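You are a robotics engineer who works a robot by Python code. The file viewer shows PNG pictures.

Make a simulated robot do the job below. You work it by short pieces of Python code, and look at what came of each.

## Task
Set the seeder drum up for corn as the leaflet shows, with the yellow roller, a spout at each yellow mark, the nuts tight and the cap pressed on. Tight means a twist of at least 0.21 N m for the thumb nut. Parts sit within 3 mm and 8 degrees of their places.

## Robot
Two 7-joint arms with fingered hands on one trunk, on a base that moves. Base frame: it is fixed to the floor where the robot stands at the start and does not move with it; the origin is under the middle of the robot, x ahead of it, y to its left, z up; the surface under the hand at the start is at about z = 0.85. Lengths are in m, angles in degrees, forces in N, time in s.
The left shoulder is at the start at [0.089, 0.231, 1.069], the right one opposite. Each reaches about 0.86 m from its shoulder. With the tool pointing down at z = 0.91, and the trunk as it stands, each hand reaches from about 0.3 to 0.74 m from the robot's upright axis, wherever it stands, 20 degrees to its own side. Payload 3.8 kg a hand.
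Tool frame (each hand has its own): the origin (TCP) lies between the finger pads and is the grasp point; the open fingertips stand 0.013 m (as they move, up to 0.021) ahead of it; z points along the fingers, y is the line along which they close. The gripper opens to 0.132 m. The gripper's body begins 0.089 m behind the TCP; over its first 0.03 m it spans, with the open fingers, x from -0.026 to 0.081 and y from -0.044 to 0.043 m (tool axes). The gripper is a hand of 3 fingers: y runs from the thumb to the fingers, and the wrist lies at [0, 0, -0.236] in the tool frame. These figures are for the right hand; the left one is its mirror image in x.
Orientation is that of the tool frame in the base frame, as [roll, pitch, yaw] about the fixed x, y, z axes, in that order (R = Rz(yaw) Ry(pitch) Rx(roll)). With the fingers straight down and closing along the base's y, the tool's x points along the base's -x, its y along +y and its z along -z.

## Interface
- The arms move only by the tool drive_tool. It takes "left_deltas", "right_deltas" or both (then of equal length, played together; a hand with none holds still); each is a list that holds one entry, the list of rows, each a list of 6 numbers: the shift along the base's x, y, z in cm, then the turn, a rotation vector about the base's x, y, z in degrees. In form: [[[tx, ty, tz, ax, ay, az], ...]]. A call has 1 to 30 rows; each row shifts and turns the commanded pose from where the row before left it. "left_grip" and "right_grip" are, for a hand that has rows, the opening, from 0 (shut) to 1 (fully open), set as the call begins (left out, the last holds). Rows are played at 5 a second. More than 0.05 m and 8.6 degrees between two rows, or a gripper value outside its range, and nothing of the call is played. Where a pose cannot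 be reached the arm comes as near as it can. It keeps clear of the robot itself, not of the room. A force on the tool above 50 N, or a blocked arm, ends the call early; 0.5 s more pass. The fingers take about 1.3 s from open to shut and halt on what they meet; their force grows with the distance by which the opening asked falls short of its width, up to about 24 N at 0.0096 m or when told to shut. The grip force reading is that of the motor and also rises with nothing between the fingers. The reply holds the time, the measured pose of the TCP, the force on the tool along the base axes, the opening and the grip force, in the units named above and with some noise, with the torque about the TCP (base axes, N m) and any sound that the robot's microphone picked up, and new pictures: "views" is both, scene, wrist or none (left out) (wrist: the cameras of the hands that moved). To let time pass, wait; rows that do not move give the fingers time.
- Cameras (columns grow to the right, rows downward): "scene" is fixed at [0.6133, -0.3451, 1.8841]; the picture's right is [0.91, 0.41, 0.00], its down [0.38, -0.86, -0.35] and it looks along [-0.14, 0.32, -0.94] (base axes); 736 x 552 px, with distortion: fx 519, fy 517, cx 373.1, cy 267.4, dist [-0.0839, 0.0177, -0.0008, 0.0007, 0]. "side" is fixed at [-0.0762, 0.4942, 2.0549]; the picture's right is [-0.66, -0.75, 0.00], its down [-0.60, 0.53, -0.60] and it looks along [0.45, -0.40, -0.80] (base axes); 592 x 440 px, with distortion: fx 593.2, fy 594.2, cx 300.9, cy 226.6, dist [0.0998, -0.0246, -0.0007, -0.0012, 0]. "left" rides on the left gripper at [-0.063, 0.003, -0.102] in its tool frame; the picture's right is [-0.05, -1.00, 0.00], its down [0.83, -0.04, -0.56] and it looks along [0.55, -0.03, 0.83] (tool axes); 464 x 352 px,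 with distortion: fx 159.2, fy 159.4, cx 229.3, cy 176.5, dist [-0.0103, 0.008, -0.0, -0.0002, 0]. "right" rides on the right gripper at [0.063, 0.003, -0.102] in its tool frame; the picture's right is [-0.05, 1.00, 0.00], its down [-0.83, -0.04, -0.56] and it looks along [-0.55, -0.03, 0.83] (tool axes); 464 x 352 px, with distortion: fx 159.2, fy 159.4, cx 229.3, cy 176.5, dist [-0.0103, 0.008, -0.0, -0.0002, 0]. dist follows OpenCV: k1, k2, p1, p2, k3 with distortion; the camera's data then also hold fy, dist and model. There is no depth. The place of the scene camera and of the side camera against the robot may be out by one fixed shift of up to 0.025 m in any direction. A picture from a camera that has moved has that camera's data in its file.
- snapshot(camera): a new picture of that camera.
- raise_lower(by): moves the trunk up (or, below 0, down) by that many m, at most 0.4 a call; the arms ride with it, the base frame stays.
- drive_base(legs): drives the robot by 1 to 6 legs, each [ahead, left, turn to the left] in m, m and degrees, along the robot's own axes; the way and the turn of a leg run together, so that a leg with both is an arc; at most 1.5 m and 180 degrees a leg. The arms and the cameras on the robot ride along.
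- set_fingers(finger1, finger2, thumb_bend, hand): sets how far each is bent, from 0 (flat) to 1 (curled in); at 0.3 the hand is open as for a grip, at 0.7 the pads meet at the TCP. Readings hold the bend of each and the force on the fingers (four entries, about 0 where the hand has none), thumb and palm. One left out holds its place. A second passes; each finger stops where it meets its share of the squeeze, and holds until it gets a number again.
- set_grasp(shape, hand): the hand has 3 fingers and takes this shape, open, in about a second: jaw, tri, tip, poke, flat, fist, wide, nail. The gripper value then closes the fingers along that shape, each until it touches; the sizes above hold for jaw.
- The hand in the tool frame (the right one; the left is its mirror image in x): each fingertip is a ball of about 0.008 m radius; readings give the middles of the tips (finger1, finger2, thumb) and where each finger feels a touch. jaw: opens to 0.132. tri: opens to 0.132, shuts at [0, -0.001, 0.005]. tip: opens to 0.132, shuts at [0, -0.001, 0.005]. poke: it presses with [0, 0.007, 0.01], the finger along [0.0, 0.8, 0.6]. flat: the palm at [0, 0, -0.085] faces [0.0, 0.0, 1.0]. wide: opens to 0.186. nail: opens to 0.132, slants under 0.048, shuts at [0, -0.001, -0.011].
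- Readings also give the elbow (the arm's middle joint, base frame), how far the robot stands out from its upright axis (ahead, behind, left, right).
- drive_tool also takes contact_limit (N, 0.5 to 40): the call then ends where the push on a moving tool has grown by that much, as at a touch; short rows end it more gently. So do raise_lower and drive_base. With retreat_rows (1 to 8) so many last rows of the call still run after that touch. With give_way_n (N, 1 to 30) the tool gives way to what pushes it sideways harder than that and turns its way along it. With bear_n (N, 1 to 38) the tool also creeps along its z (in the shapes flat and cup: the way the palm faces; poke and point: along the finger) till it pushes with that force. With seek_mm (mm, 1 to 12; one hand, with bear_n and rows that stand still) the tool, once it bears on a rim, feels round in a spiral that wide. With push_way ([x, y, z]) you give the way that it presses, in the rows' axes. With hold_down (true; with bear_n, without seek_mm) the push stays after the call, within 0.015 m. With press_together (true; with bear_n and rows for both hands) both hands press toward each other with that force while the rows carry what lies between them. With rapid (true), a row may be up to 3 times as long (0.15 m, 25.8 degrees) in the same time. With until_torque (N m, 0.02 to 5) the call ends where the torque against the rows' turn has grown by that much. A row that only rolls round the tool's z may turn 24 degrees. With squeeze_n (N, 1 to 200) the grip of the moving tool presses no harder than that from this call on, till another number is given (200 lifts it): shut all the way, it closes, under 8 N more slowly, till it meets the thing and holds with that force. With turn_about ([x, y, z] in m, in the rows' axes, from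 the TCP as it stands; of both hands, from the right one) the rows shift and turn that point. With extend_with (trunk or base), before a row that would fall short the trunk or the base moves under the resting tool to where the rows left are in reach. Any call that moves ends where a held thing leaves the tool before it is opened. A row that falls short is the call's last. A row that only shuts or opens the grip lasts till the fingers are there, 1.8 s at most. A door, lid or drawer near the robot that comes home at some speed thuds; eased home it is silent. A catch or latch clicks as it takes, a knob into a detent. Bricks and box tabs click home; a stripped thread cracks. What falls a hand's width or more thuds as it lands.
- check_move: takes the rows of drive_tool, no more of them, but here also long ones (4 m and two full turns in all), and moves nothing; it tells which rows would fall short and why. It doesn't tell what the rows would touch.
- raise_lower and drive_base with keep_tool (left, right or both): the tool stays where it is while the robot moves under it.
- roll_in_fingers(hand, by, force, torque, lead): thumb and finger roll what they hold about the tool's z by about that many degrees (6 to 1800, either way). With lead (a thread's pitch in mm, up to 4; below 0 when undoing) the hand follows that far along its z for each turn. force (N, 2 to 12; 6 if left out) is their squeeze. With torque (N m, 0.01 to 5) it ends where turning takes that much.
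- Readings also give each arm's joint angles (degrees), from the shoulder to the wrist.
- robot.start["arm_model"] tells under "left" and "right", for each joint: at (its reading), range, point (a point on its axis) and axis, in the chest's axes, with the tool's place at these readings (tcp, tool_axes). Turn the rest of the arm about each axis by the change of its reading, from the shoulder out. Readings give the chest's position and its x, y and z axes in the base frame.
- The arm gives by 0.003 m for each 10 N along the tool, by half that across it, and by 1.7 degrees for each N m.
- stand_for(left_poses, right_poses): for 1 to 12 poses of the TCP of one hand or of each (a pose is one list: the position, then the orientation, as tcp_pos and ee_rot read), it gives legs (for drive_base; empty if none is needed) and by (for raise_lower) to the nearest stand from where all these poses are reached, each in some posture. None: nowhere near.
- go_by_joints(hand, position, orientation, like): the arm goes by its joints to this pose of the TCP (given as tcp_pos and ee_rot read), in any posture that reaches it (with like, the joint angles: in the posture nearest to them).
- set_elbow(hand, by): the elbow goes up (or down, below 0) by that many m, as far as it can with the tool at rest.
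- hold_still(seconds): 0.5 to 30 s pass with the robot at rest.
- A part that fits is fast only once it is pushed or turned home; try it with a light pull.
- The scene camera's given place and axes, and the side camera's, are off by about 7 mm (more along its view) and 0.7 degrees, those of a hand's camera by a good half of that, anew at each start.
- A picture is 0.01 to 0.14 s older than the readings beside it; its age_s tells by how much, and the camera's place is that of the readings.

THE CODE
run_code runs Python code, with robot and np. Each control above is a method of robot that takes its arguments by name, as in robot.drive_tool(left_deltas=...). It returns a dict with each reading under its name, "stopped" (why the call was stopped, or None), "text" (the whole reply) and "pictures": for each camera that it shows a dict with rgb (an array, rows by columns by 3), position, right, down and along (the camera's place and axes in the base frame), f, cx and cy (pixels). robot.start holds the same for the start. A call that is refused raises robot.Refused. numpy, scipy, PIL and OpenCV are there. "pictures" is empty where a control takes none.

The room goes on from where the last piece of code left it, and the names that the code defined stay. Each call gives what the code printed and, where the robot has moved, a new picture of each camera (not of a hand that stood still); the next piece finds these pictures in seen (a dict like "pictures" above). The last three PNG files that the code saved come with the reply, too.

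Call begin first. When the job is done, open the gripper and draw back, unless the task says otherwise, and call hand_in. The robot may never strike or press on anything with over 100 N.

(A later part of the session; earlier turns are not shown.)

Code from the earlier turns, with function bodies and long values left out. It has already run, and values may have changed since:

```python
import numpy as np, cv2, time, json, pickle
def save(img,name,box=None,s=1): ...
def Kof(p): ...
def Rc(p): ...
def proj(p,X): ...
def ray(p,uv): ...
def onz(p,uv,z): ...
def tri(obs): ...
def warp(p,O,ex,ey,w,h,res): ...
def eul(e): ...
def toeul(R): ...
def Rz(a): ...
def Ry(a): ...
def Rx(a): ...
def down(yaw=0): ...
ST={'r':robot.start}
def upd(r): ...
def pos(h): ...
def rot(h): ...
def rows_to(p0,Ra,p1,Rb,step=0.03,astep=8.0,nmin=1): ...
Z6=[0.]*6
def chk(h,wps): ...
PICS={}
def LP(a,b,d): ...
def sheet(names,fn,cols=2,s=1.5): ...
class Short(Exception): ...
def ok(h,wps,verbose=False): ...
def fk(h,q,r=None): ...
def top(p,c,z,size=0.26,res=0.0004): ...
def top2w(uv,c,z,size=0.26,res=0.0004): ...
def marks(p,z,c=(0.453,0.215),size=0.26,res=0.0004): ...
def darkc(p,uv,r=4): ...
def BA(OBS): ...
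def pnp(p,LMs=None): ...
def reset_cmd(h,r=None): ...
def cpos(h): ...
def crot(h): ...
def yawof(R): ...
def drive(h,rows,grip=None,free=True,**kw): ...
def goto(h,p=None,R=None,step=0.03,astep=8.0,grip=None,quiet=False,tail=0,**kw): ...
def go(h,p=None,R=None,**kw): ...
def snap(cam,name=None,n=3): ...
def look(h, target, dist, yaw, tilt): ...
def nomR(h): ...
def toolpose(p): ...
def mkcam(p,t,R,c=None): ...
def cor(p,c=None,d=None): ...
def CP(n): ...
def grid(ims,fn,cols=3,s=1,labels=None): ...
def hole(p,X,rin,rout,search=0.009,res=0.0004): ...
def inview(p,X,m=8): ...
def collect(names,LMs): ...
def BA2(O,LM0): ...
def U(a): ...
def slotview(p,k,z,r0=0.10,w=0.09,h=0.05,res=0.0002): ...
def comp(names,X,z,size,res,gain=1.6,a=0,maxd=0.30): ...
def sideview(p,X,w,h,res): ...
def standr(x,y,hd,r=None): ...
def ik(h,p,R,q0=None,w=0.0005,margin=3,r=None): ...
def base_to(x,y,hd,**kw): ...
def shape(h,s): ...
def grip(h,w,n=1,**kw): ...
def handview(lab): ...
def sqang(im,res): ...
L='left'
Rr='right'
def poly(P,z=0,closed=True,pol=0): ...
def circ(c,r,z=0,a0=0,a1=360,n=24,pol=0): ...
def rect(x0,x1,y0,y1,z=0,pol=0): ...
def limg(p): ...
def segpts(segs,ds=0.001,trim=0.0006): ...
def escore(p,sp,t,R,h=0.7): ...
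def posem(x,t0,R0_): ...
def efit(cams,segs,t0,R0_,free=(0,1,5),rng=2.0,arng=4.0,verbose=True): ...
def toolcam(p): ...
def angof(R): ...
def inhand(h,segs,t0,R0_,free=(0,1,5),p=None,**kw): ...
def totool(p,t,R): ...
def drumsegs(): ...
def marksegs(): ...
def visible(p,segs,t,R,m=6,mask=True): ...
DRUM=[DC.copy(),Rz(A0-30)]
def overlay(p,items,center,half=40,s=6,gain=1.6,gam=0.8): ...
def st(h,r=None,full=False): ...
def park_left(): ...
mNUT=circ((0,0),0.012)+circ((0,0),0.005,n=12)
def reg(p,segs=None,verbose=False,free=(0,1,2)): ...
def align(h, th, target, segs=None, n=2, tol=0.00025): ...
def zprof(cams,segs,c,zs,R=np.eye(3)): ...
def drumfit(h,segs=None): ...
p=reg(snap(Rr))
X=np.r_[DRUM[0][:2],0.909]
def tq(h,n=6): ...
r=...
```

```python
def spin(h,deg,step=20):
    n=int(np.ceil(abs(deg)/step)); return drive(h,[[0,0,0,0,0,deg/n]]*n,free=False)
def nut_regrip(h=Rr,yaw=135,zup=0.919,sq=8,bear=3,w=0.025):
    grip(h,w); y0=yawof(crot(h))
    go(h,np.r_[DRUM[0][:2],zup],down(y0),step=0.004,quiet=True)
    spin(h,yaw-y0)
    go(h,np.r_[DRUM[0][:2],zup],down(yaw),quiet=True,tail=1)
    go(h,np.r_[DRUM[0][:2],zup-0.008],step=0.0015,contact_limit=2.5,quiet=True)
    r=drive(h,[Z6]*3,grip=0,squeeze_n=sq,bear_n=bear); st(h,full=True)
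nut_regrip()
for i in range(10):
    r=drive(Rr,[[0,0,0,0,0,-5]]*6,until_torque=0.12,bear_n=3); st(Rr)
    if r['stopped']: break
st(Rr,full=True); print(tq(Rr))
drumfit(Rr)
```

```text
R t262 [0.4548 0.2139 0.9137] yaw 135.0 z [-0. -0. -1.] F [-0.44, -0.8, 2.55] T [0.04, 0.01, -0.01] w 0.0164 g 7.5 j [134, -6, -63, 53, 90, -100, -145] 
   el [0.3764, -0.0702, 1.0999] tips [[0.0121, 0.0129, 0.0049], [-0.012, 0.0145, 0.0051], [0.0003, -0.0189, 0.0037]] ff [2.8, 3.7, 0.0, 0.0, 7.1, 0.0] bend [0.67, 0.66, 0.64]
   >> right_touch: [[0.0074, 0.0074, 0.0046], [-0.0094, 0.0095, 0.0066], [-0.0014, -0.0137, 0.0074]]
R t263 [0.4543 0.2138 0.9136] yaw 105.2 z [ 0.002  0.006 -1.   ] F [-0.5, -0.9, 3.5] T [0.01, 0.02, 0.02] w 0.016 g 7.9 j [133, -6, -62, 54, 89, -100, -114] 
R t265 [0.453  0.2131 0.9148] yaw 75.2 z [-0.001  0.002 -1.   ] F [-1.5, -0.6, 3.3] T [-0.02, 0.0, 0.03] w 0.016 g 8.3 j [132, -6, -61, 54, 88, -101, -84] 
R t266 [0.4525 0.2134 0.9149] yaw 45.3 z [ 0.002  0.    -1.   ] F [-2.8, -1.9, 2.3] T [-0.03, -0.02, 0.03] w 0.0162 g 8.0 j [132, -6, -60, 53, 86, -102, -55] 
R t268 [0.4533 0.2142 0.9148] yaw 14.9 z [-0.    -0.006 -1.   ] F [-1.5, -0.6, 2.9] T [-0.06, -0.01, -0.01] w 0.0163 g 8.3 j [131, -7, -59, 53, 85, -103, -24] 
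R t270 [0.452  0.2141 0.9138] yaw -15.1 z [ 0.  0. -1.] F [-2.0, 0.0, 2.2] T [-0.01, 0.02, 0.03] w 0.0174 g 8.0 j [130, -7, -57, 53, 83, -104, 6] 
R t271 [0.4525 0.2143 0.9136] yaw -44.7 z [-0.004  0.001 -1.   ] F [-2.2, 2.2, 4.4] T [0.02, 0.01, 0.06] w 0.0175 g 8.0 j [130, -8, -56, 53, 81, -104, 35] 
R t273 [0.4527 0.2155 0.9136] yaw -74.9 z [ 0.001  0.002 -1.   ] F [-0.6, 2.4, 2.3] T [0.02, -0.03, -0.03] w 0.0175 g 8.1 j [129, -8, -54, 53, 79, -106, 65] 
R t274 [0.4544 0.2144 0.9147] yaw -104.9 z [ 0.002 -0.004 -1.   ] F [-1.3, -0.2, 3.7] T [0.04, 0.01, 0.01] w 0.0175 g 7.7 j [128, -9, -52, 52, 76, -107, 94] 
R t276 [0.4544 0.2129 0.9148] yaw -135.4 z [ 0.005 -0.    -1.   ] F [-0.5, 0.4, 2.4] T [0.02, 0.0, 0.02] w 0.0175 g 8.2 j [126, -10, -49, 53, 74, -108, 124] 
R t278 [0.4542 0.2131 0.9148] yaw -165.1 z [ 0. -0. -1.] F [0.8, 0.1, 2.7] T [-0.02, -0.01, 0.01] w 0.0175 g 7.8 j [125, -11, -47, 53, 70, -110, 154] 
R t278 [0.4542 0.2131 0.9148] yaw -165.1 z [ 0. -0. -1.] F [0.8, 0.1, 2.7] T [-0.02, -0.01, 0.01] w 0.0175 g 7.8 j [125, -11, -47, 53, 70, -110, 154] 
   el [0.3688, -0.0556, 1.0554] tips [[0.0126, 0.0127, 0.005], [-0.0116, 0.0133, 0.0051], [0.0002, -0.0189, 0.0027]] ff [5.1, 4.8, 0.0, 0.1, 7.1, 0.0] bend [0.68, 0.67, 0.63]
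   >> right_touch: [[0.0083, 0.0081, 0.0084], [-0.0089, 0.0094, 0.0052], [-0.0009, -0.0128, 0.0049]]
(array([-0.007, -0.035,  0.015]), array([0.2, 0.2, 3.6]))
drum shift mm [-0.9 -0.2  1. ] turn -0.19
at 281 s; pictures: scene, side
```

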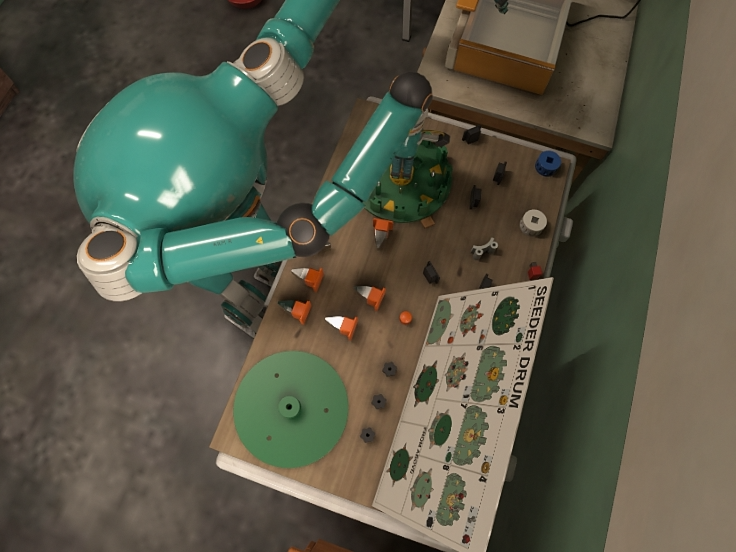

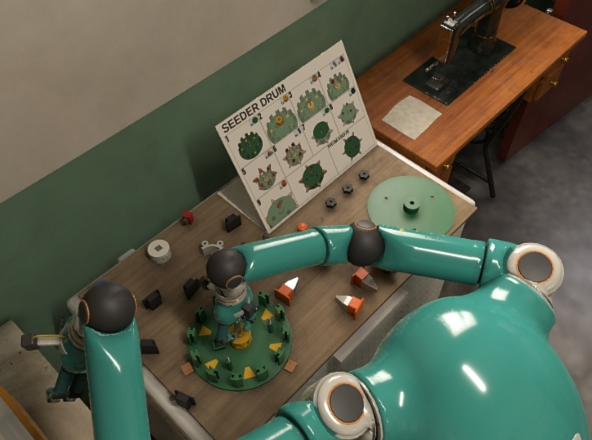

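```python
def elbow(h,by):
    r=upd(robot.set_elbow(hand=h,by=by)); st(h,full=False); print('   elbow',r[h+'_elbow']); reset_cmd(h)
grip(Rr,0.025); go(Rr,cpos(Rr)+[0,0,0.005],step=0.004,quiet=True)
elbow(Rr,0.08)
nut_regrip(yaw=95,sq=6)
def nutz(p):
    zs=np.arange(0.895,0.955,0.0005); a=np.degrees(np.arctan2(*(p['position']-DRUM[0])[[1,0]]))
    s=zprof([p],circ((0,0),0.012,-0.0085,a0=a-40,a1=a+40,n=8,pol=1),DRUM[0],zs)[0]; s2=zprof([p],circ((0,0),0.012,-0.0085,a0=a-40,a1=a+40,n=8,pol=-1),DRUM[0],zs)[0]
    return zs[s.argmax()],s.max().round(2),zs[s2.argmax()],s2.max().round(2)
ims=[]
for i in range(4):
    p=reg(snap(Rr)); X=np.r_[DRUM[0][:2],0.909]; ims.append(overlay(p,[(mNUT,X,np.eye(3))],X,30,6,2)); print(nutz(p))
    if i==3: break
    r=go(Rr,cpos(Rr)+[0,0,0.002],step=0.0007,tail=3); 
st(Rr,full=True)
grid(ims,'a.png',4)
```

```text
R t284 [0.4538 0.2137 0.9184] yaw -165.0 z [-0.002 -0.    -1.   ] F [-0.2, -0.5, 0.6] T [0.0, 0.01, 0.0] w 0.0252 g 0.1 j [144, -2, -82, 53, 112, -89, 153] 
   elbow [0.3641, -0.0715, 1.1493]
R t292 [0.4534 0.2129 0.9152] yaw 94.9 z [-0.002  0.002 -1.   ] F [0.16, 0.36, 3.11] T [0.0, -0.07, -0.03] w 0.0168 g 6.1 j [136, -4, -68, 53, 96, -97, -104] 
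   el [0.3765, -0.0741, 1.1121] tips [[0.0123, 0.0154, 0.0047], [-0.0116, 0.0145, 0.005], [0.0011, -0.0176, 0.0044]] ff [2.8, 2.7, 0.1, 0.0, 6.3, 0.0] bend [0.66, 0.66, 0.64]
   >> right_touch: [[0.0084, 0.0098, 0.0049], [-0.0078, 0.0112, 0.0074], [0.0004, -0.013, 0.007]]
(np.float64(0.9294999999999962), np.float64(0.47), np.float64(0.9179999999999975), np.float64(1.07))
R t293 [0.4529 0.2145 0.9151] yaw 94.9 z [-0.004  0.001 -1.   ] F [0.67, 0.12, -0.59] T [0.02, -0.04, 0.01] w 0.0167 g 5.9 j [136, -4, -68, 53, 96, -97, -105] 
(np.float64(0.9544999999999935), np.float64(0.54), np.float64(0.9194999999999973), np.float64(1.13))
R t294 [0.4534 0.2142 0.9169] yaw 94.9 z [-0.004  0.001 -1.   ] F [0.94, -0.52, -0.65] T [0.0, 0.0, -0.03] w 0.0167 g 5.9 j [136, -5, -68, 53, 96, -97, -105] 
(np.float64(0.9329999999999958), np.float64(0.59), np.float64(0.9214999999999971), np.float64(1.05))
R t296 [0.4538 0.2141 0.919 ] yaw 94.9 z [-0.004  0.001 -1.   ] F [0.91, -0.22, -0.38] T [-0.01, -0.02, 0.03] w 0.0163 g 6.0 j [136, -4, -68, 53, 96, -97, -105] 
(np.float64(0.9334999999999958), np.float64(0.54), np.float64(0.9214999999999971), np.float64(1.0))
R t296 [0.4538 0.2141 0.919 ] yaw 94.9 z [-0.004  0.001 -1.   ] F [0.91, -0.22, -0.38] T [-0.01, -0.02, 0.03] w 0.0163 g 6.0 j [136, -4, -68, 53, 96, -97, -105] 
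   el [0.3762, -0.0747, 1.1143] tips [[0.0123, 0.0154, 0.0047], [-0.0121, 0.0137, 0.0056], [0.0011, -0.0176, 0.0044]] ff [2.2, 2.0, 0.0, 0.1, 4.2, 0.0] bend [0.66, 0.66, 0.64]
   >> right_touch: [[0.0079, 0.0088, 0.0074], [-0.0069, 0.0109, 0.006], [-0.0002, -0.011, 0.0077]]
at 296 s; pictures: scene, right, side, a.png
```

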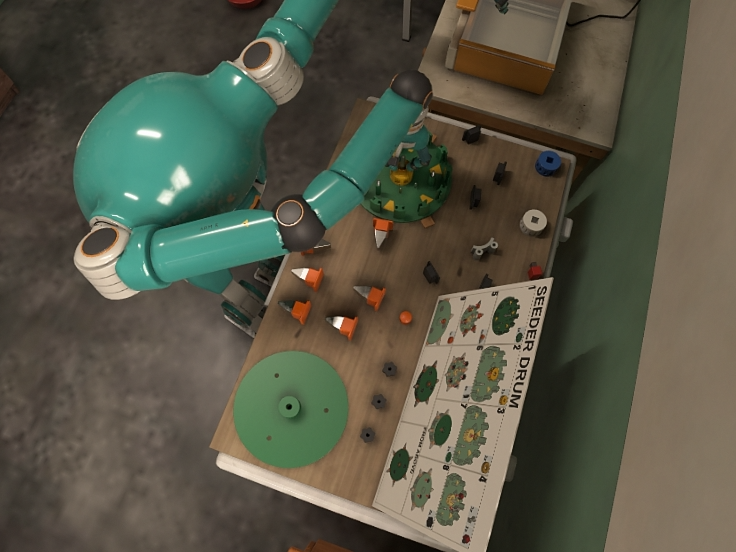

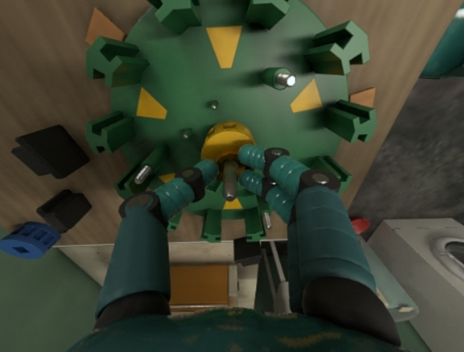

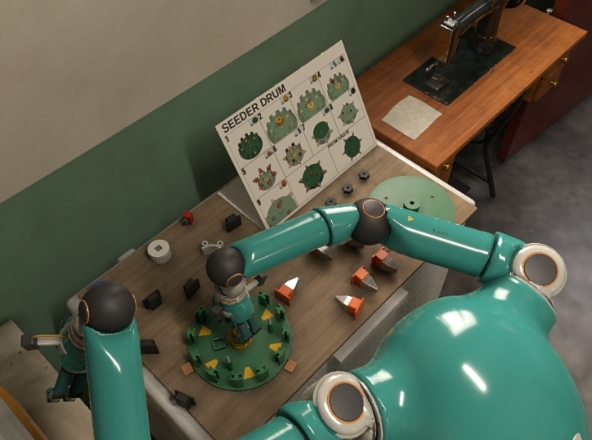

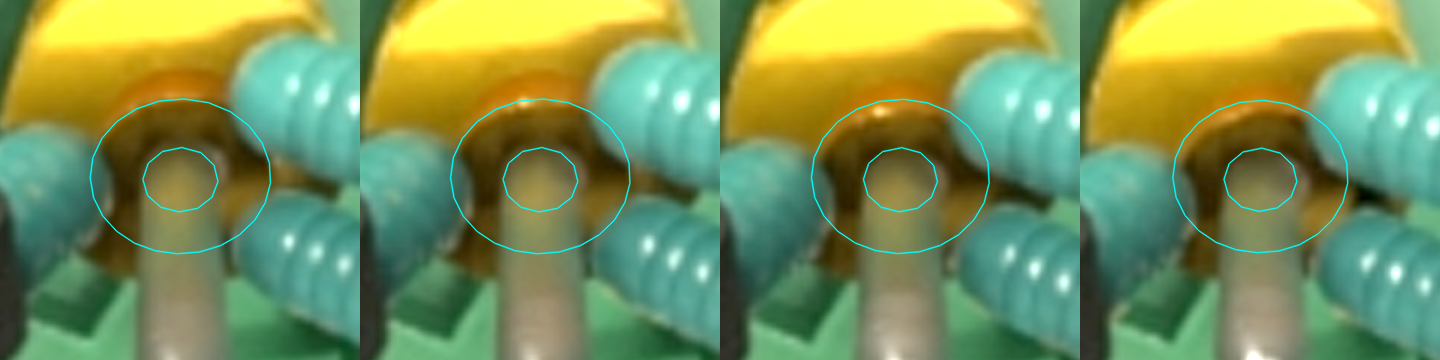

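```python
r=drive(Rr,[[0,0,0,0,0,-5]]*8+[Z6]*2,free=False); st(Rr,full=True)
p=reg(snap(Rr)); print(nutz(p)); ims=[overlay(p,[(mNUT,X,np.eye(3))],X,30,6,2)]
for i in range(3):
    r=drive(Rr,[[0,0,-0.05,0,0,-5]]*4+[Z6]*3,free=False); st(Rr)
    p=reg(snap(Rr)); print(nutz(p)); ims.append(overlay(p,[(mNUT,X,np.eye(3))],X,30,6,2))
st(Rr,full=True)
grid(ims,'a.png',4)
```

```text
R t298 [0.4542 0.2144 0.9186] yaw 54.9 z [-0.001  0.001 -1.   ] F [0.04, 0.72, 1.79] T [0.0, -0.04, -0.01] w 0.0117 g 5.5 j [136, -4, -68, 53, 96, -97, -65] 
   el [0.3724, -0.0735, 1.1208] tips [[0.0112, 0.0109, 0.0036], [-0.0117, 0.0103, 0.0038], [-0.0003, -0.012, 0.0022]] ff [1.3, 1.8, 0.0, 0.1, 4.9, 0.0] bend [0.69, 0.69, 0.67]
   >> right_touch: [[0.007, 0.0092, 0.0134], [-0.0068, 0.0085, 0.0123], [-0.0006, -0.012, 0.0099]]
(np.float64(0.9144999999999979), np.float64(0.49), np.float64(0.9079999999999986), np.float64(0.94))
R t299 [0.4527 0.213  0.9191] yaw 34.5 z [-0.005  0.001 -1.   ] F [1.75, 0.57, 5.85] T [0.0, -0.05, 0.03] w 0.0118 g 5.8 j [136, -4, -68, 53, 96, -97, -44] 
(np.float64(0.9154999999999978), np.float64(0.71), np.float64(0.9084999999999985), np.float64(1.01))
R t301 [0.4524 0.2139 0.9186] yaw 15.0 z [ 0.004 -0.001 -1.   ] F [1.12, -0.27, 9.53] T [-0.05, -0.05, -0.03] w 0.0128 g 5.9 j [136, -4, -69, 53, 97, -96, -24] 
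(np.float64(0.9144999999999979), np.float64(0.72), np.float64(0.9074999999999986), np.float64(1.05))
R t302 [0.4528 0.2138 0.9184] yaw -5.1 z [ 0.005 -0.    -1.   ] F [1.08, -1.14, 13.34] T [-0.1, -0.02, 0.07] w 0.013 g 6.0 j [137, -4, -70, 53, 98, -96, -5] 
(np.float64(0.9154999999999978), np.float64(0.89), np.float64(0.9089999999999985), np.float64(1.17))
R t302 [0.4528 0.2138 0.9184] yaw -5.1 z [ 0.005 -0.    -1.   ] F [1.08, -1.14, 13.34] T [-0.1, -0.02, 0.07] w 0.013 g 6.0 j [137, -4, -70, 53, 98, -96, -5] 
   el [0.37, -0.073, 1.1206] tips [[0.0126, 0.0116, 0.0046], [-0.0117, 0.0103, 0.0038], [-0.0009, -0.0108, 0.0016]] ff [4.1, 2.6, 0.0, 0.1, 15.9, 0.0] bend [0.68, 0.69, 0.66]
   >> right_touch: [[0.008, 0.0091, 0.0117], [-0.0069, 0.0094, 0.0114], [-0.0004, -0.0109, 0.01]]
at 302 s; pictures: scene, right, side, a.png
```

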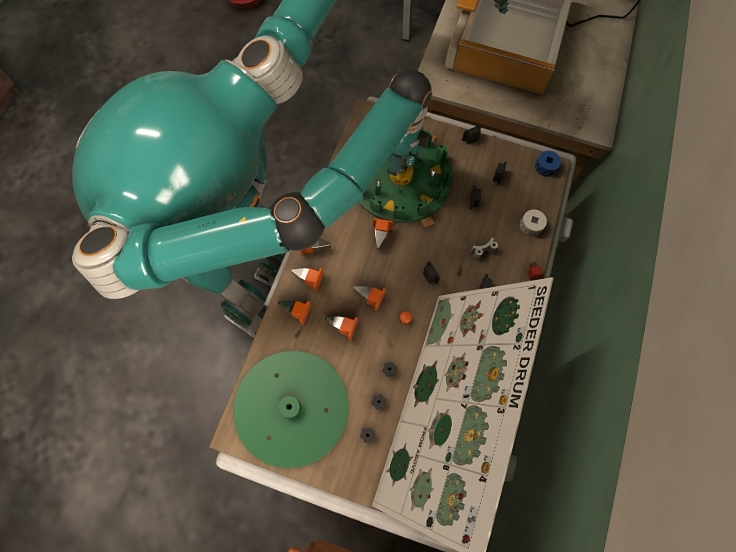

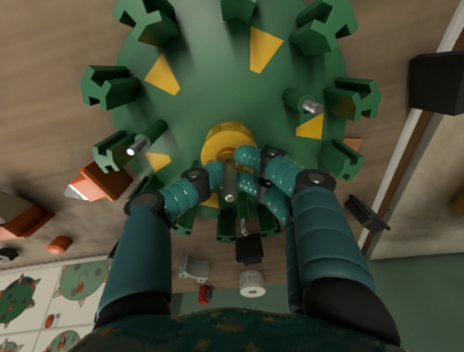

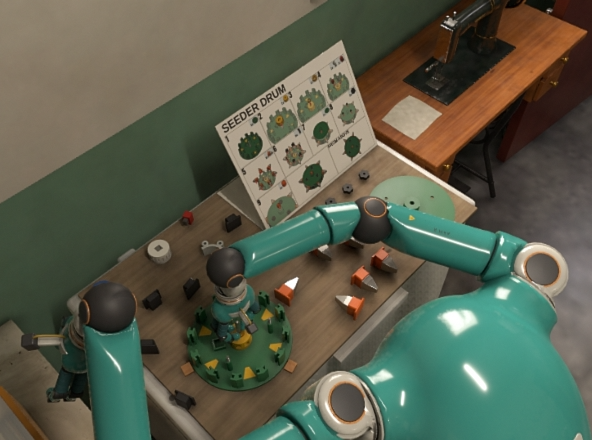

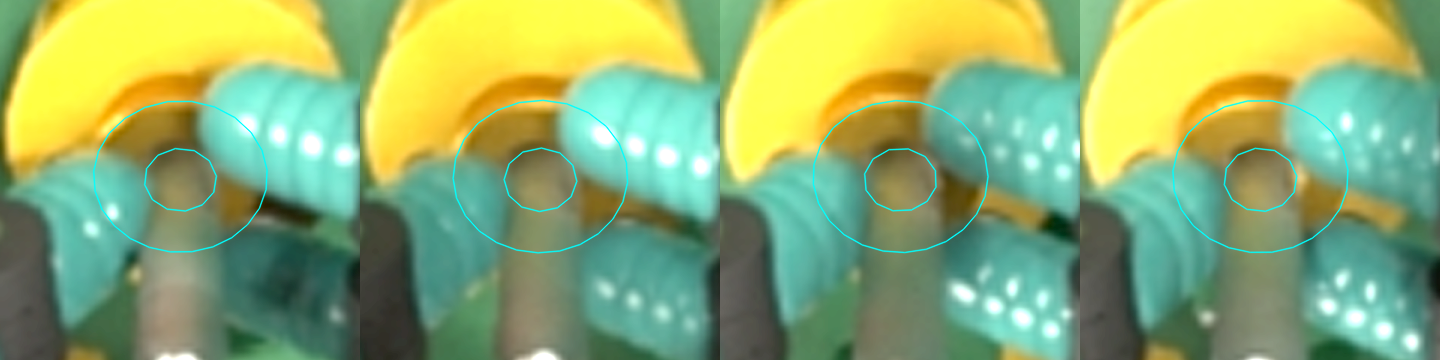

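```python
go(Rr,cpos(Rr)+[0,0,0.004],step=0.002,quiet=True)
grip(Rr,0.036); st(Rr)
go(Rr,np.r_[DRUM[0][:2],0.975],step=0.01,contact_limit=4)
grip(Rr,0.09)
# low oblique view of the shaft and a stud
Rv=down(55)@Ry(-12)
go(Rr,(0.40,0.14,0.975),Rv,tail=2)
p=reg(snap(Rr,'I0',n=6))
stud=lambda k,z: np.r_[(DRUM[0]+U(4.65+120*k)*0.068)[:2],z]
grid([overlay(p,[],np.r_[DRUM[0][:2],0.925],28,10,1.7),overlay(p,[],stud(2,0.92),28,10,1.7)],'a.png',2)
l=PICS['L4']['rgb'][::-1,::-1]; save(l,'b.png',(130,140,290,280),9)
```

```text
R t305 [0.4526 0.2136 0.9188] yaw -4.8 z [ 0.002 -0.    -1.   ] F [0.09, 0.31, 1.34] T [-0.02, -0.01, 0.02] w 0.0362 g 0.0 j [137, -4, -70, 54, 98, -96, -5] 
R t308 [0.452  0.2153 0.9732] yaw -4.8 z [ 0.002  0.002 -1.   ] F [0.3, 0.6, -0.4] T [-0.01, 0.01, 0.01] w 0.0359 g 0.1 j [142, -4, -66, 48, 100, -100, -7] 
R t311 [0.3998 0.1398 0.9736] yaw 54.8 z [ 0.119  0.166 -0.979] F [-0.17, -0.09, 0.26] T [0.0, 0.02, -0.02] w 0.0884 g 0.1 j [132, 17, -61, 97, 95, -94, -42]
at 311 s; pictures: scene, right, side, a.png, b.png
```

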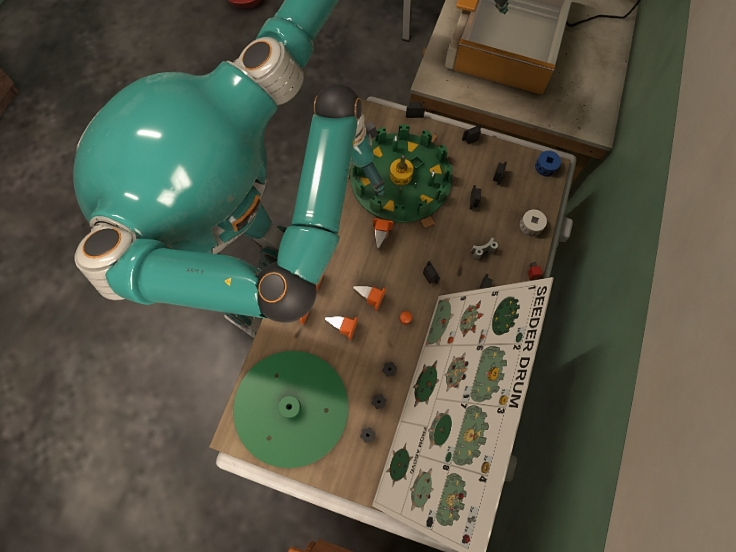

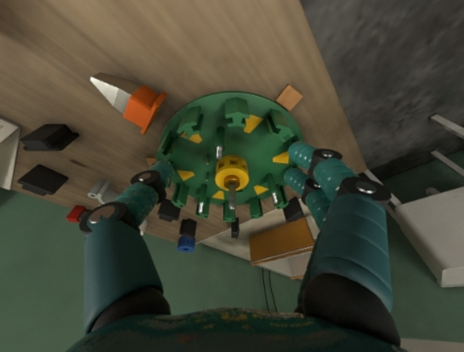

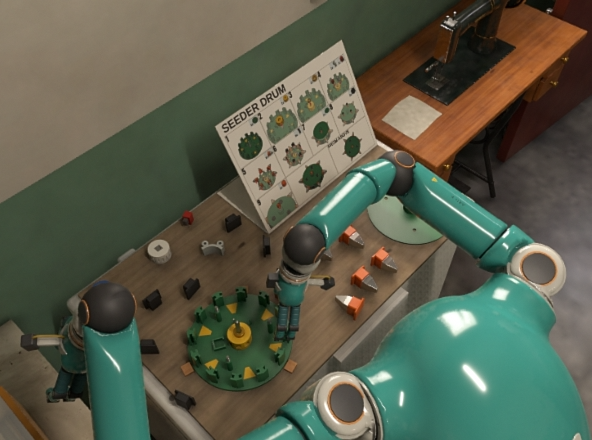

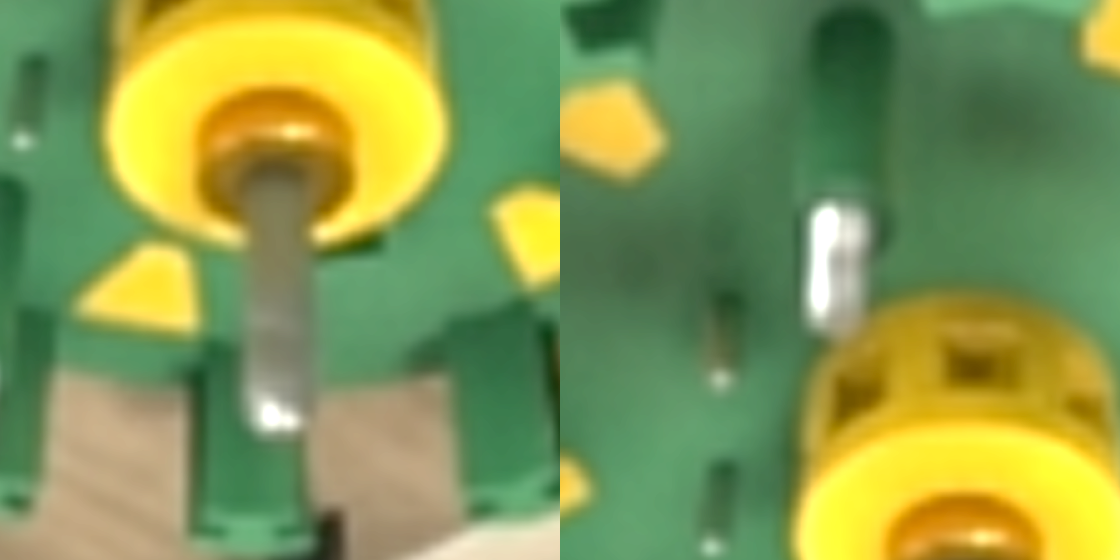

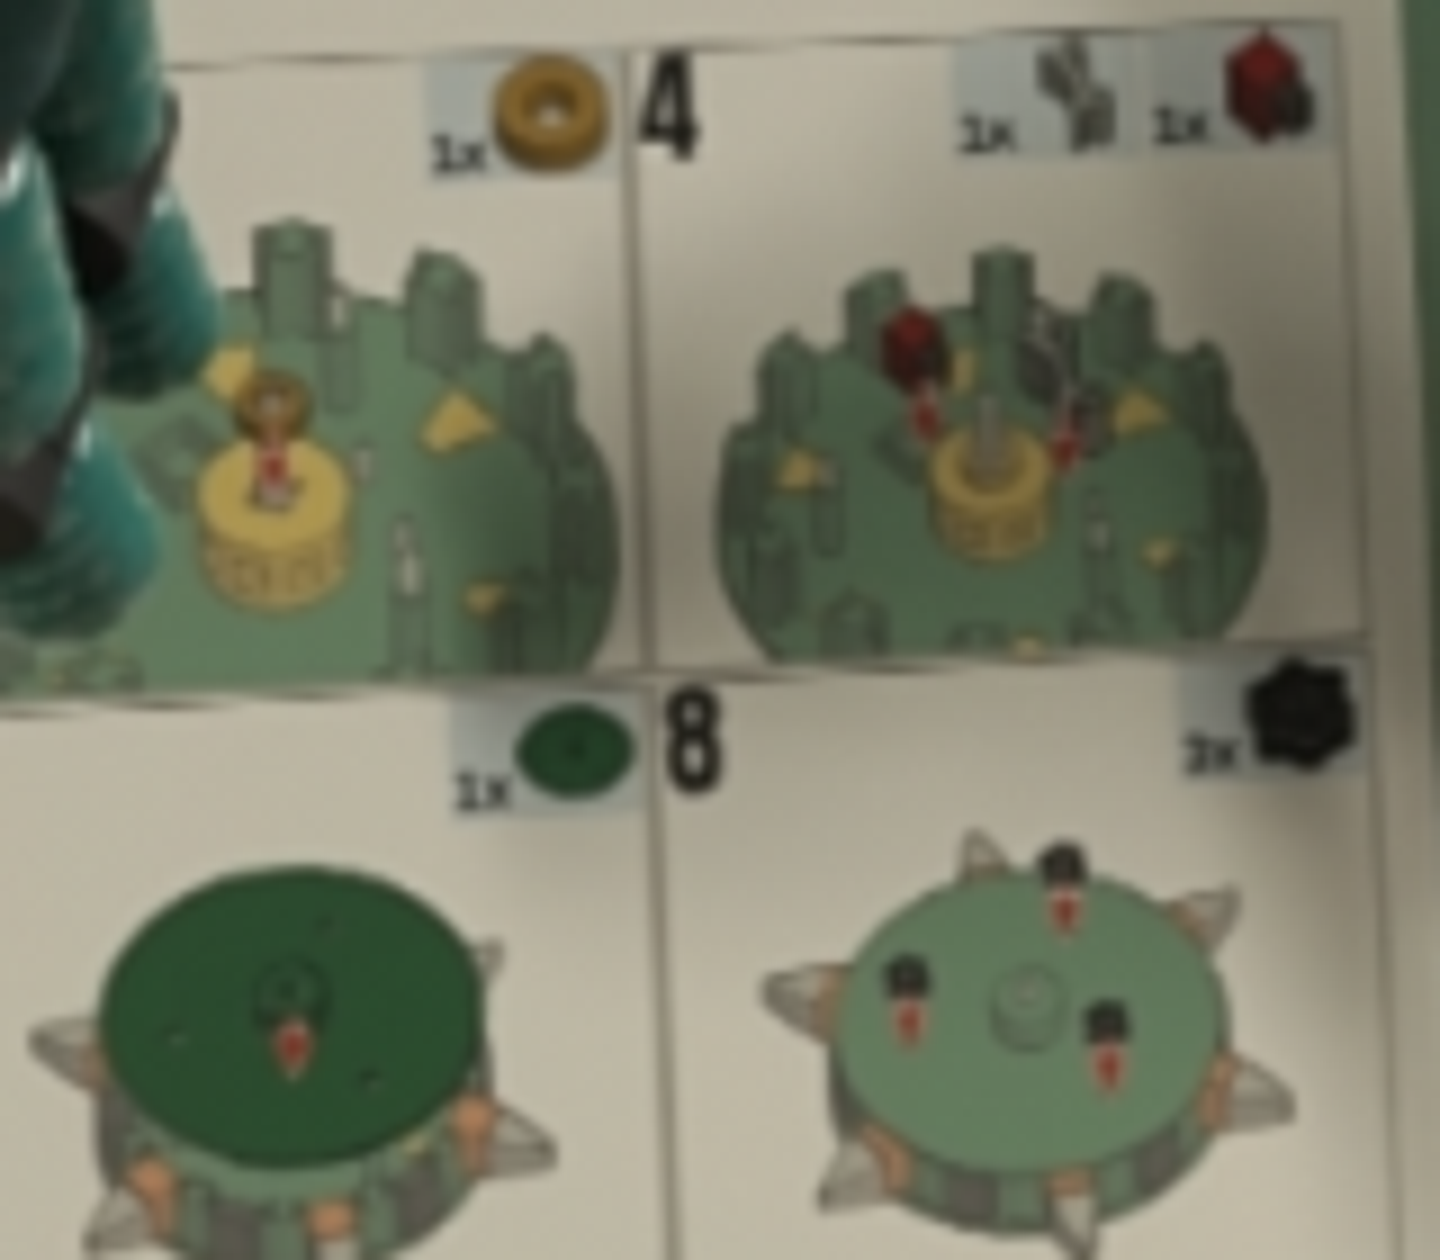

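```python
def park_right():
    go(Rr,np.r_[cpos(Rr)[:2],max(cpos(Rr)[2],1.0)],quiet=True)
    go(Rr,(0.46,-0.02,1.02),down(20),quiet=True); go(Rr,(0.44,-0.30,1.03),down(0)); print(ST['r']['right_elbow'])
park_right()
def unpark_left(yaw=90):
    go(L,(0.52,0.42,1.08),Rx(15)@Ry(-15)@down(60),quiet=True)
    go(L,(0.54,0.30,1.03),down(yaw)); print(ST['r']['left_elbow'])
unpark_left()
G0,e=tri([(CP('F0'),(260/1.5,182/1.5)),(CP('F1'),((755-696)/1.5,158/1.5)),(CP('F3'),((1029-696)/1.5,(815-528)/1.5))]);print(G0,e)
G1,e=tri([(CP('F0'),(306/1.5,215/1.5)),(CP('F1'),((821-696)/1.5,197/1.5)),(CP('F3'),((1069-696)/1.5,(799-528)/1.5))]);print(G1,e,np.linalg.norm(G1-G0))
Gm=(G0+G1)/2
ns=['F0','F1','F3','F4','C5','E1','E2','E3']
grid([np.clip(top(CP(n),Gm,Gm[2],0.07,0.0002)*1.4,0,255).astype(np.uint8) for n in ns],'a.png',4,1,ns)
Bm,e=tri([(CP('F0'),(299/1.5,314/1.5)),(CP('F3'),((1152-696)/1.5,(848-528)/1.5)),(CP('S0'),(535.5,273))]);print(Bm,e)
ns=['F0','F2','F3','F4','C3','S0','D1','E0']
grid([np.clip(top(CP(n),Bm,Bm[2],0.07,0.0002)*1.8,0,255).astype(np.uint8) for n in ns],'b.png',4,1,ns)
```

```text
R t316 [ 0.439  -0.3006  1.0298] yaw 0.1 z [ 0.002  0.002 -1.   ] F [0.1, 0.5, -0.5] T [0.01, 0.02, 0.01] w 0.0885 g 0.0 j [130, 86, -66, 112, 117, -107, -37] 
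[0.2506, -0.5091, 1.1677]
L t319 [0.5406 0.3006 1.0303] yaw 89.8 z [-0.005 -0.003 -1.   ] F [-0.1, -0.5, -0.2] T [0.02, 0.01, 0.02] w 0.0618 g 0.1 j [130, 96, -74, 102, -68, 108, 46] 
[0.3242, 0.4831, 1.1632]
[0.6715 0.1019 0.8929] [0.6787171274862329, 1.5208636102189952, 0.5943946285441384]
[0.6955 0.1288 0.8927] [0.2723174646670671, 0.5730313473065928, 0.23706017150572073] 0.03601179229225208
[0.7956 0.1067 0.8877] [1.5070051438259102, 1.0797293430961838, 0.8928883439097609]
at 319 s; pictures: scene, right, left, side, a.png, b.png
```

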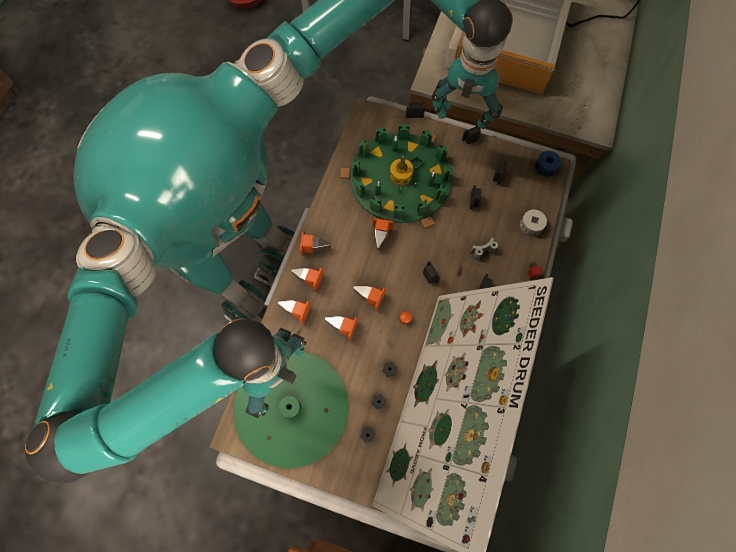

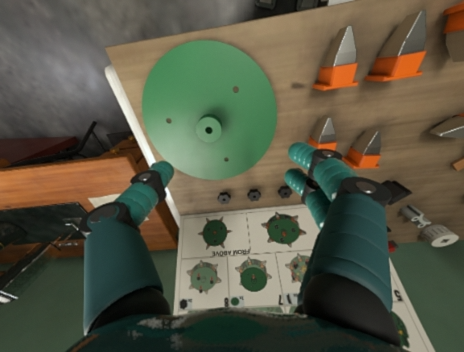

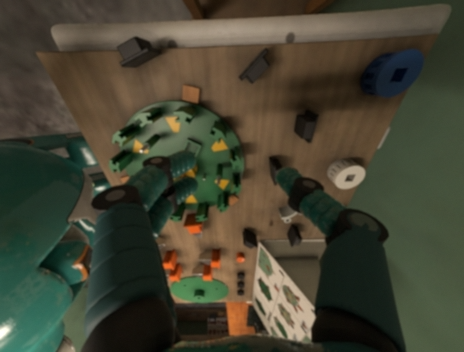

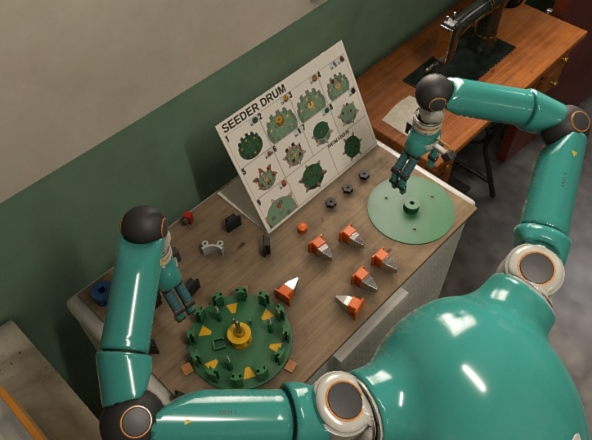

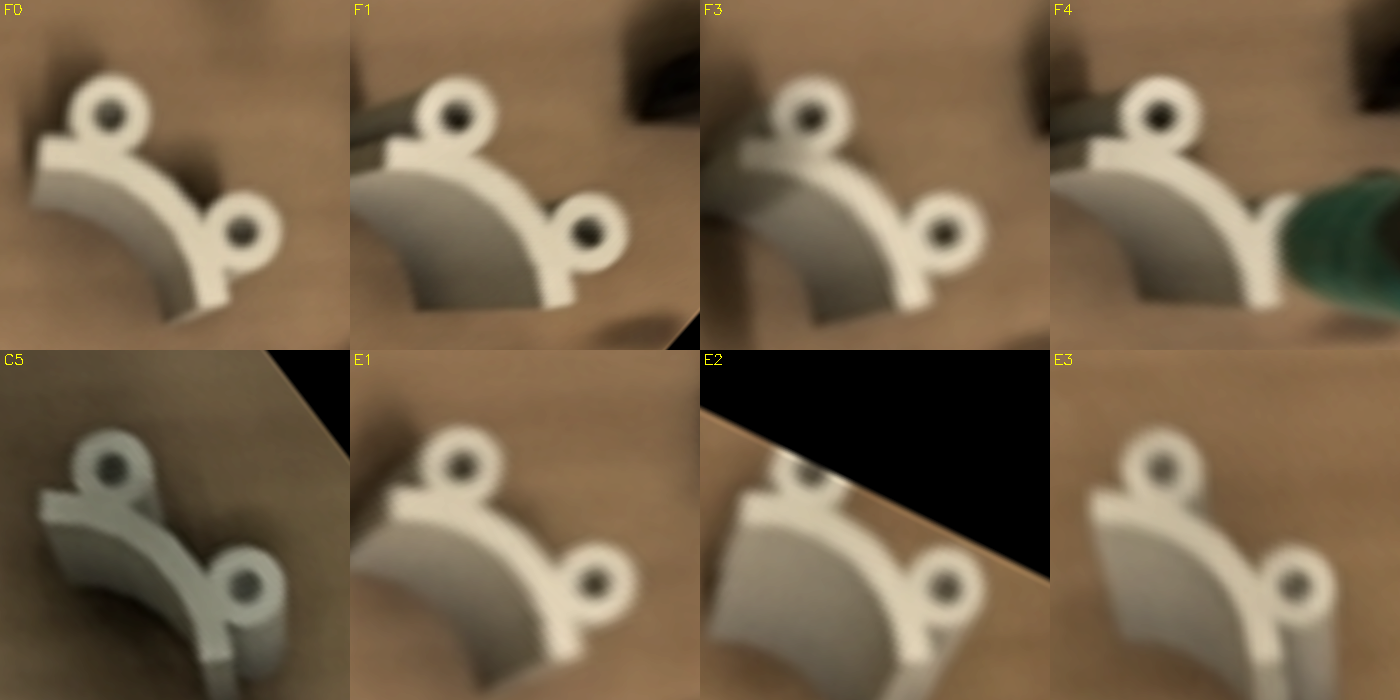

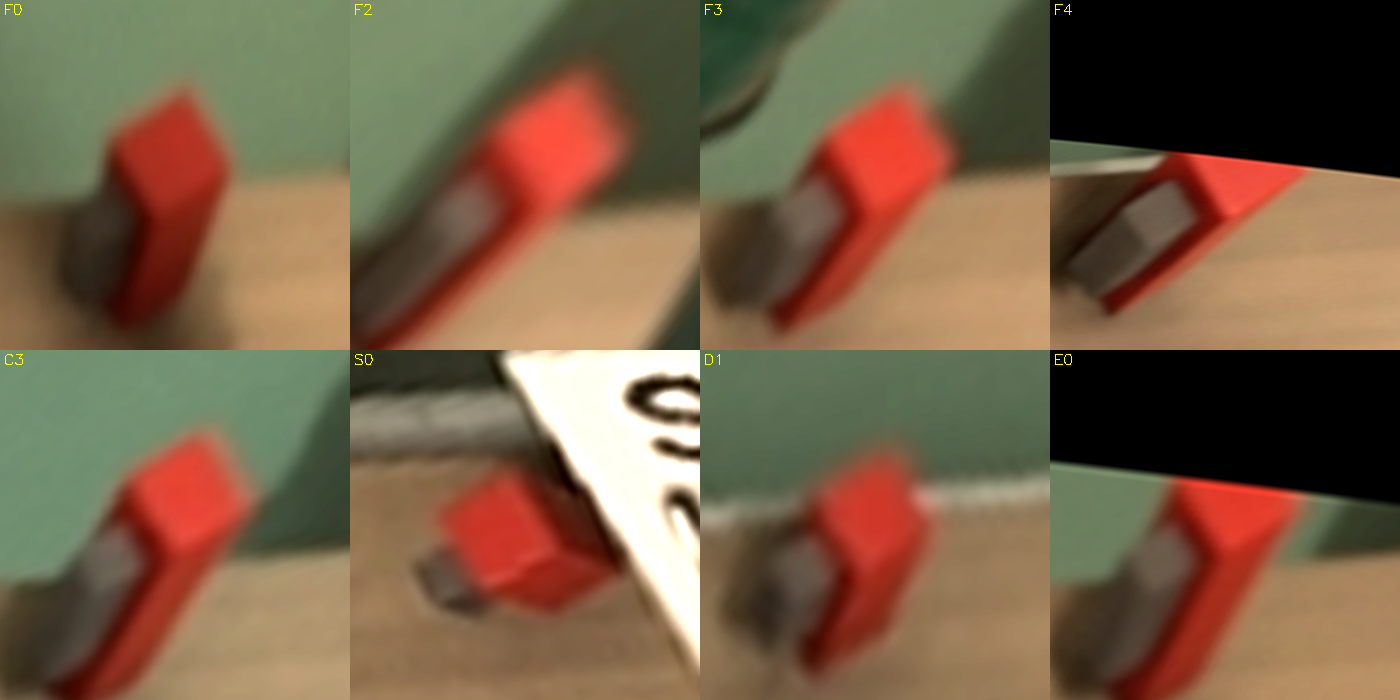

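```python
sl=0.042*np.array([np.cos(np.radians(25)),np.sin(np.radians(25))])
mG=(circ((0,0),0.029,a0=-40,a1=40,n=10)+circ((0,0),0.035,a0=-14,a1=14,n=4)
    +circ(sl,0.008,a0=-100,a1=140,n=12)+circ(sl*[1,-1],0.008,a0=-140,a1=100,n=12)+circ(sl,0.003,n=8)+circ(sl*[1,-1],0.003,n=8))
for s in (1,-1): mG+=poly([0.029*U(40*s)[:2],0.035*U(40*s)[:2]],0,False)
tG=Gm-U(-41.7)*sl[0]; RG=Rz(-41.7)
tG,RG=efit([CP(n) for n in ['F0','F1','F3','C5']],mG,tG,RG,free=(0,1,2,5))
dl=U(-73.7); gl=np.r_[sl*[1,-1],0]-dl*0.0196
def guard_grasp(t,R): return t+R@gl, angof(R)-73.7-90+360
g,yw=guard_grasp(tG,RG); print(g,yw)
grip(L,0.058)
go(L,(g[0],g[1],0.97),down(yw))
go(L,(g[0],g[1],0.915),down(yw),step=0.015,tail=2)
p=cor(snap(L,n=4)); t,R=efit([p],mG,tG,RG); print((t+R@gl-g)*1e3,totool(p,t+R@gl,R)[0]*1e3)
save(overlay(p,[(mG,t,R)],g,50,8),'a.png')
```

```text
fit d [ 1.03 -0.49 -1.17  0.    0.    0.17] score 1.23 t [0.6555 0.1396 0.8916] ang -41.5
[0.6806 0.1188 0.8916] 154.7668231578739
L t322 [0.6811 0.1186 0.9707] yaw 154.8 z [-0.004  0.004 -1.   ] F [-0.3, 0.3, 0.6] T [0.0, 0.0, 0.01] w 0.0582 g 0.2 j [130, 57, -82, 67, -75, 99, 111] 
L t323 [0.6807 0.1194 0.9166] yaw 154.7 z [-0.002  0.005 -1.   ] F [-0.23, 0.01, -0.49] T [-0.02, 0.0, 0.0] w 0.0582 g 0.0 j [124, 58, -83, 72, -77, 93, 113] 
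fit d [0.49 0.26 0.   0.   0.   0.17] score 1.14 t [0.6561 0.1395 0.8916] ang -41.4
[ 0.6001 -0.063   0.    ] [ 0.6962 -0.1706 24.3039]
at 323 s; pictures: scene, left, side, a.png
```

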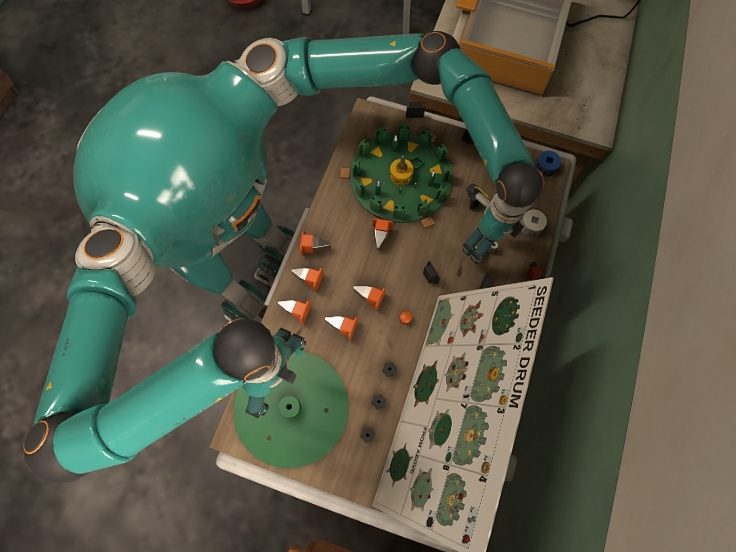

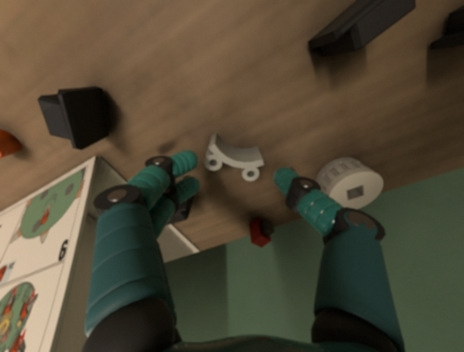

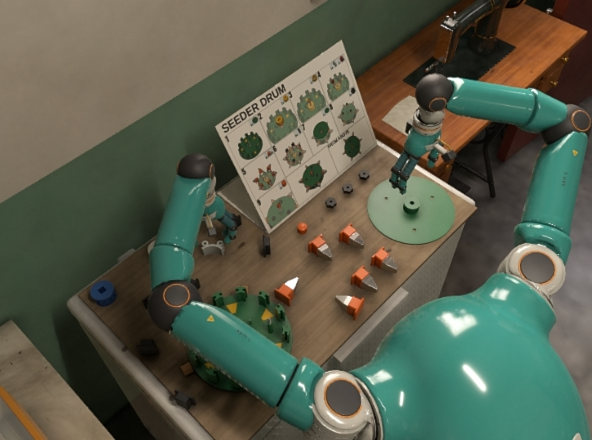

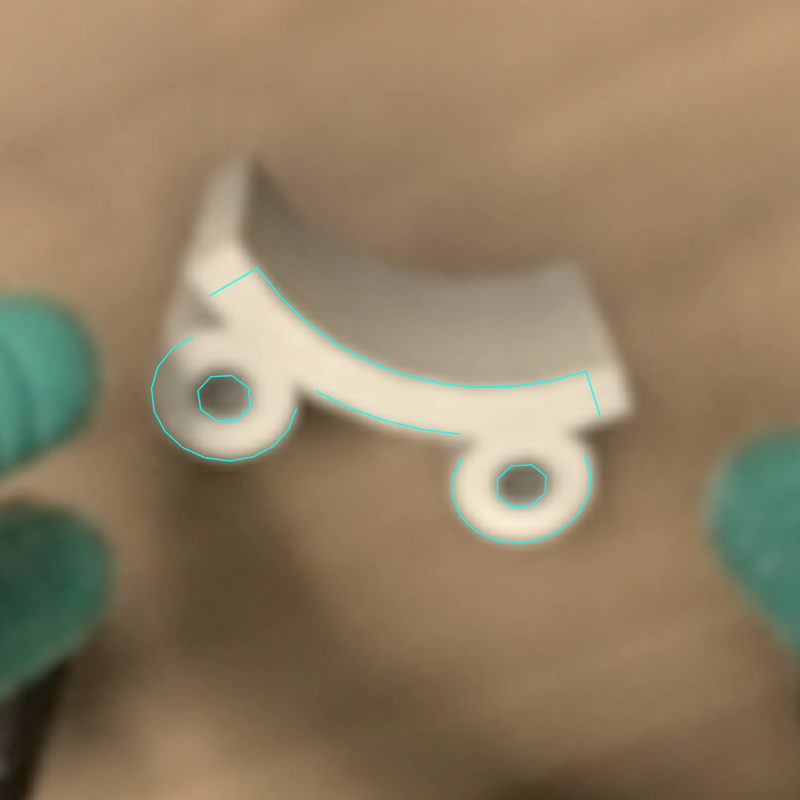

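```python
mG=(circ((0,0),0.029,a0=-46,a1=46,n=10)+circ((0,0),0.035,a0=-14,a1=14,n=4)
    +circ(sl,0.008,a0=-100,a1=140,n=12)+circ(sl*[1,-1],0.008,a0=-140,a1=100,n=12)+circ(sl,0.003,n=8)+circ(sl*[1,-1],0.003,n=8))
for s in (1,-1): mG+=poly([0.029*U(46*s)[:2],0.035*U(46*s)[:2]],0,False)+circ((0,0),0.035,a0=46*s,a1=38*s,n=1)
gl=np.r_[sl*[1,-1],0]-dl*0.0212
tG=(tG+t)/2; g,yw=guard_grasp(tG,R)
grip(L,0.062)
go(L,(g[0],g[1],0.888),down(yw),step=0.006,contact_limit=3,tail=2)
p=cor(snap(L,n=3)); t,R=efit([p],mG,tG,RG); print(totool(p,t+R@gl,R)[0]*1e3)
r=grip(L,0,squeeze_n=8); r=drive(L,[Z6]*2); st(L,full=True)
p2=cor(snap(L,n=3)); t2,R2=efit([p2],mG,t,R,arng=8); th,Rh=totool(p2,t2,R2)
r=go(L,cpos(L)+[0,0,0.02],step=0.007,tail=3); st(L,full=True)
th2,Rh2,c=inhand(L,mG,th,Rh,arng=6)
th3,Rh3,c=inhand(L,mG,th2,Rh2,free=(0,1,2,3,4,5),rng=1,arng=2)
grid([overlay(p,[(mG,t,R)],g,45,5),overlay(p2,[(mG,t2,R2)],g,45,5),overlay(c,[(mG,th2,Rh2)],np.zeros(3),45,5)],'a.png',3)
```

```text
L t325 [0.6807 0.1202 0.8883] yaw 154.7 z [-0.002  0.003 -1.   ] F [-0.15, -0.02, 0.44] T [0.01, 0.02, 0.01] w 0.0611 g 0.1 j [122, 58, -84, 73, -78, 90, 114] 
fit d [-0.32  0.29  0.    0.    0.    0.41] score 1.29 t [0.6557 0.14   0.8916] ang -41.1
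[-0.416  -0.8333 -3.3353]
L t327 [0.6808 0.1203 0.8885] yaw 154.7 z [-0.002  0.003 -1.   ] F [0.33, -0.11, -0.04] T [0.05, 0.02, -0.01] w 0.0427 g 8.1 j [122, 58, -84, 73, -78, 90, 114] 
   el [0.4636, 0.3232, 1.1207] tips [[-0.0118, 0.0306, 0.0048], [0.0116, 0.0256, 0.0053], [-0.0006, -0.0286, 0.0046]] ff [5.2, 2.6, 0.1, 0.1, 6.6, 0.0] bend [0.56, 0.6, 0.57]
   >> left_touch: [[-0.0092, 0.0266, 0.0044], [0.0065, 0.0243, 0.0044], [-0.002, -0.0231, 0.0041]]
fit d [-0.09 -0.75  0.    0.    0.   -0.45] score 1.22 t [0.6552 0.1395 0.8916] ang -41.6
L t328 [0.6812 0.1208 0.9076] yaw 154.7 z [-0.002  0.003 -1.   ] F [0.27, 0.12, -0.03] T [-0.03, -0.01, 0.01] w 0.0427 g 7.7 j [124, 58, -83, 72, -78, 92, 113] 
L t328 [0.6812 0.1208 0.9076] yaw 154.7 z [-0.002  0.003 -1.   ] F [0.27, 0.12, -0.03] T [-0.03, -0.01, 0.01] w 0.0427 g 7.7 j [124, 58, -83, 72, -78, 92, 113] 
   el [0.4592, 0.3212, 1.1293] tips [[-0.0118, 0.0306, 0.0048], [0.0116, 0.0256, 0.0053], [-0.0006, -0.0286, 0.0046]] ff [5.2, 2.6, 0.1, 0.0, 6.5, 0.0] bend [0.56, 0.6, 0.57]
   >> left_touch: [[-0.009, 0.0258, 0.0053], [0.0056, 0.0246, 0.0048], [-0.0023, -0.0239, 0.0044]]
fit d [0.01 0.02 0.   0.   0.   0.02] score 1.20 t [-0.0323 -0.0064 -0.0031] ang 16.3
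fit d [-0.98 -1.12  2.91  1.91  2.31  1.01] score 1.25 t [-0.0336 -0.0056 -0.006 ] ang 15.3
at 328 s; pictures: scene, left, side, a.png
```

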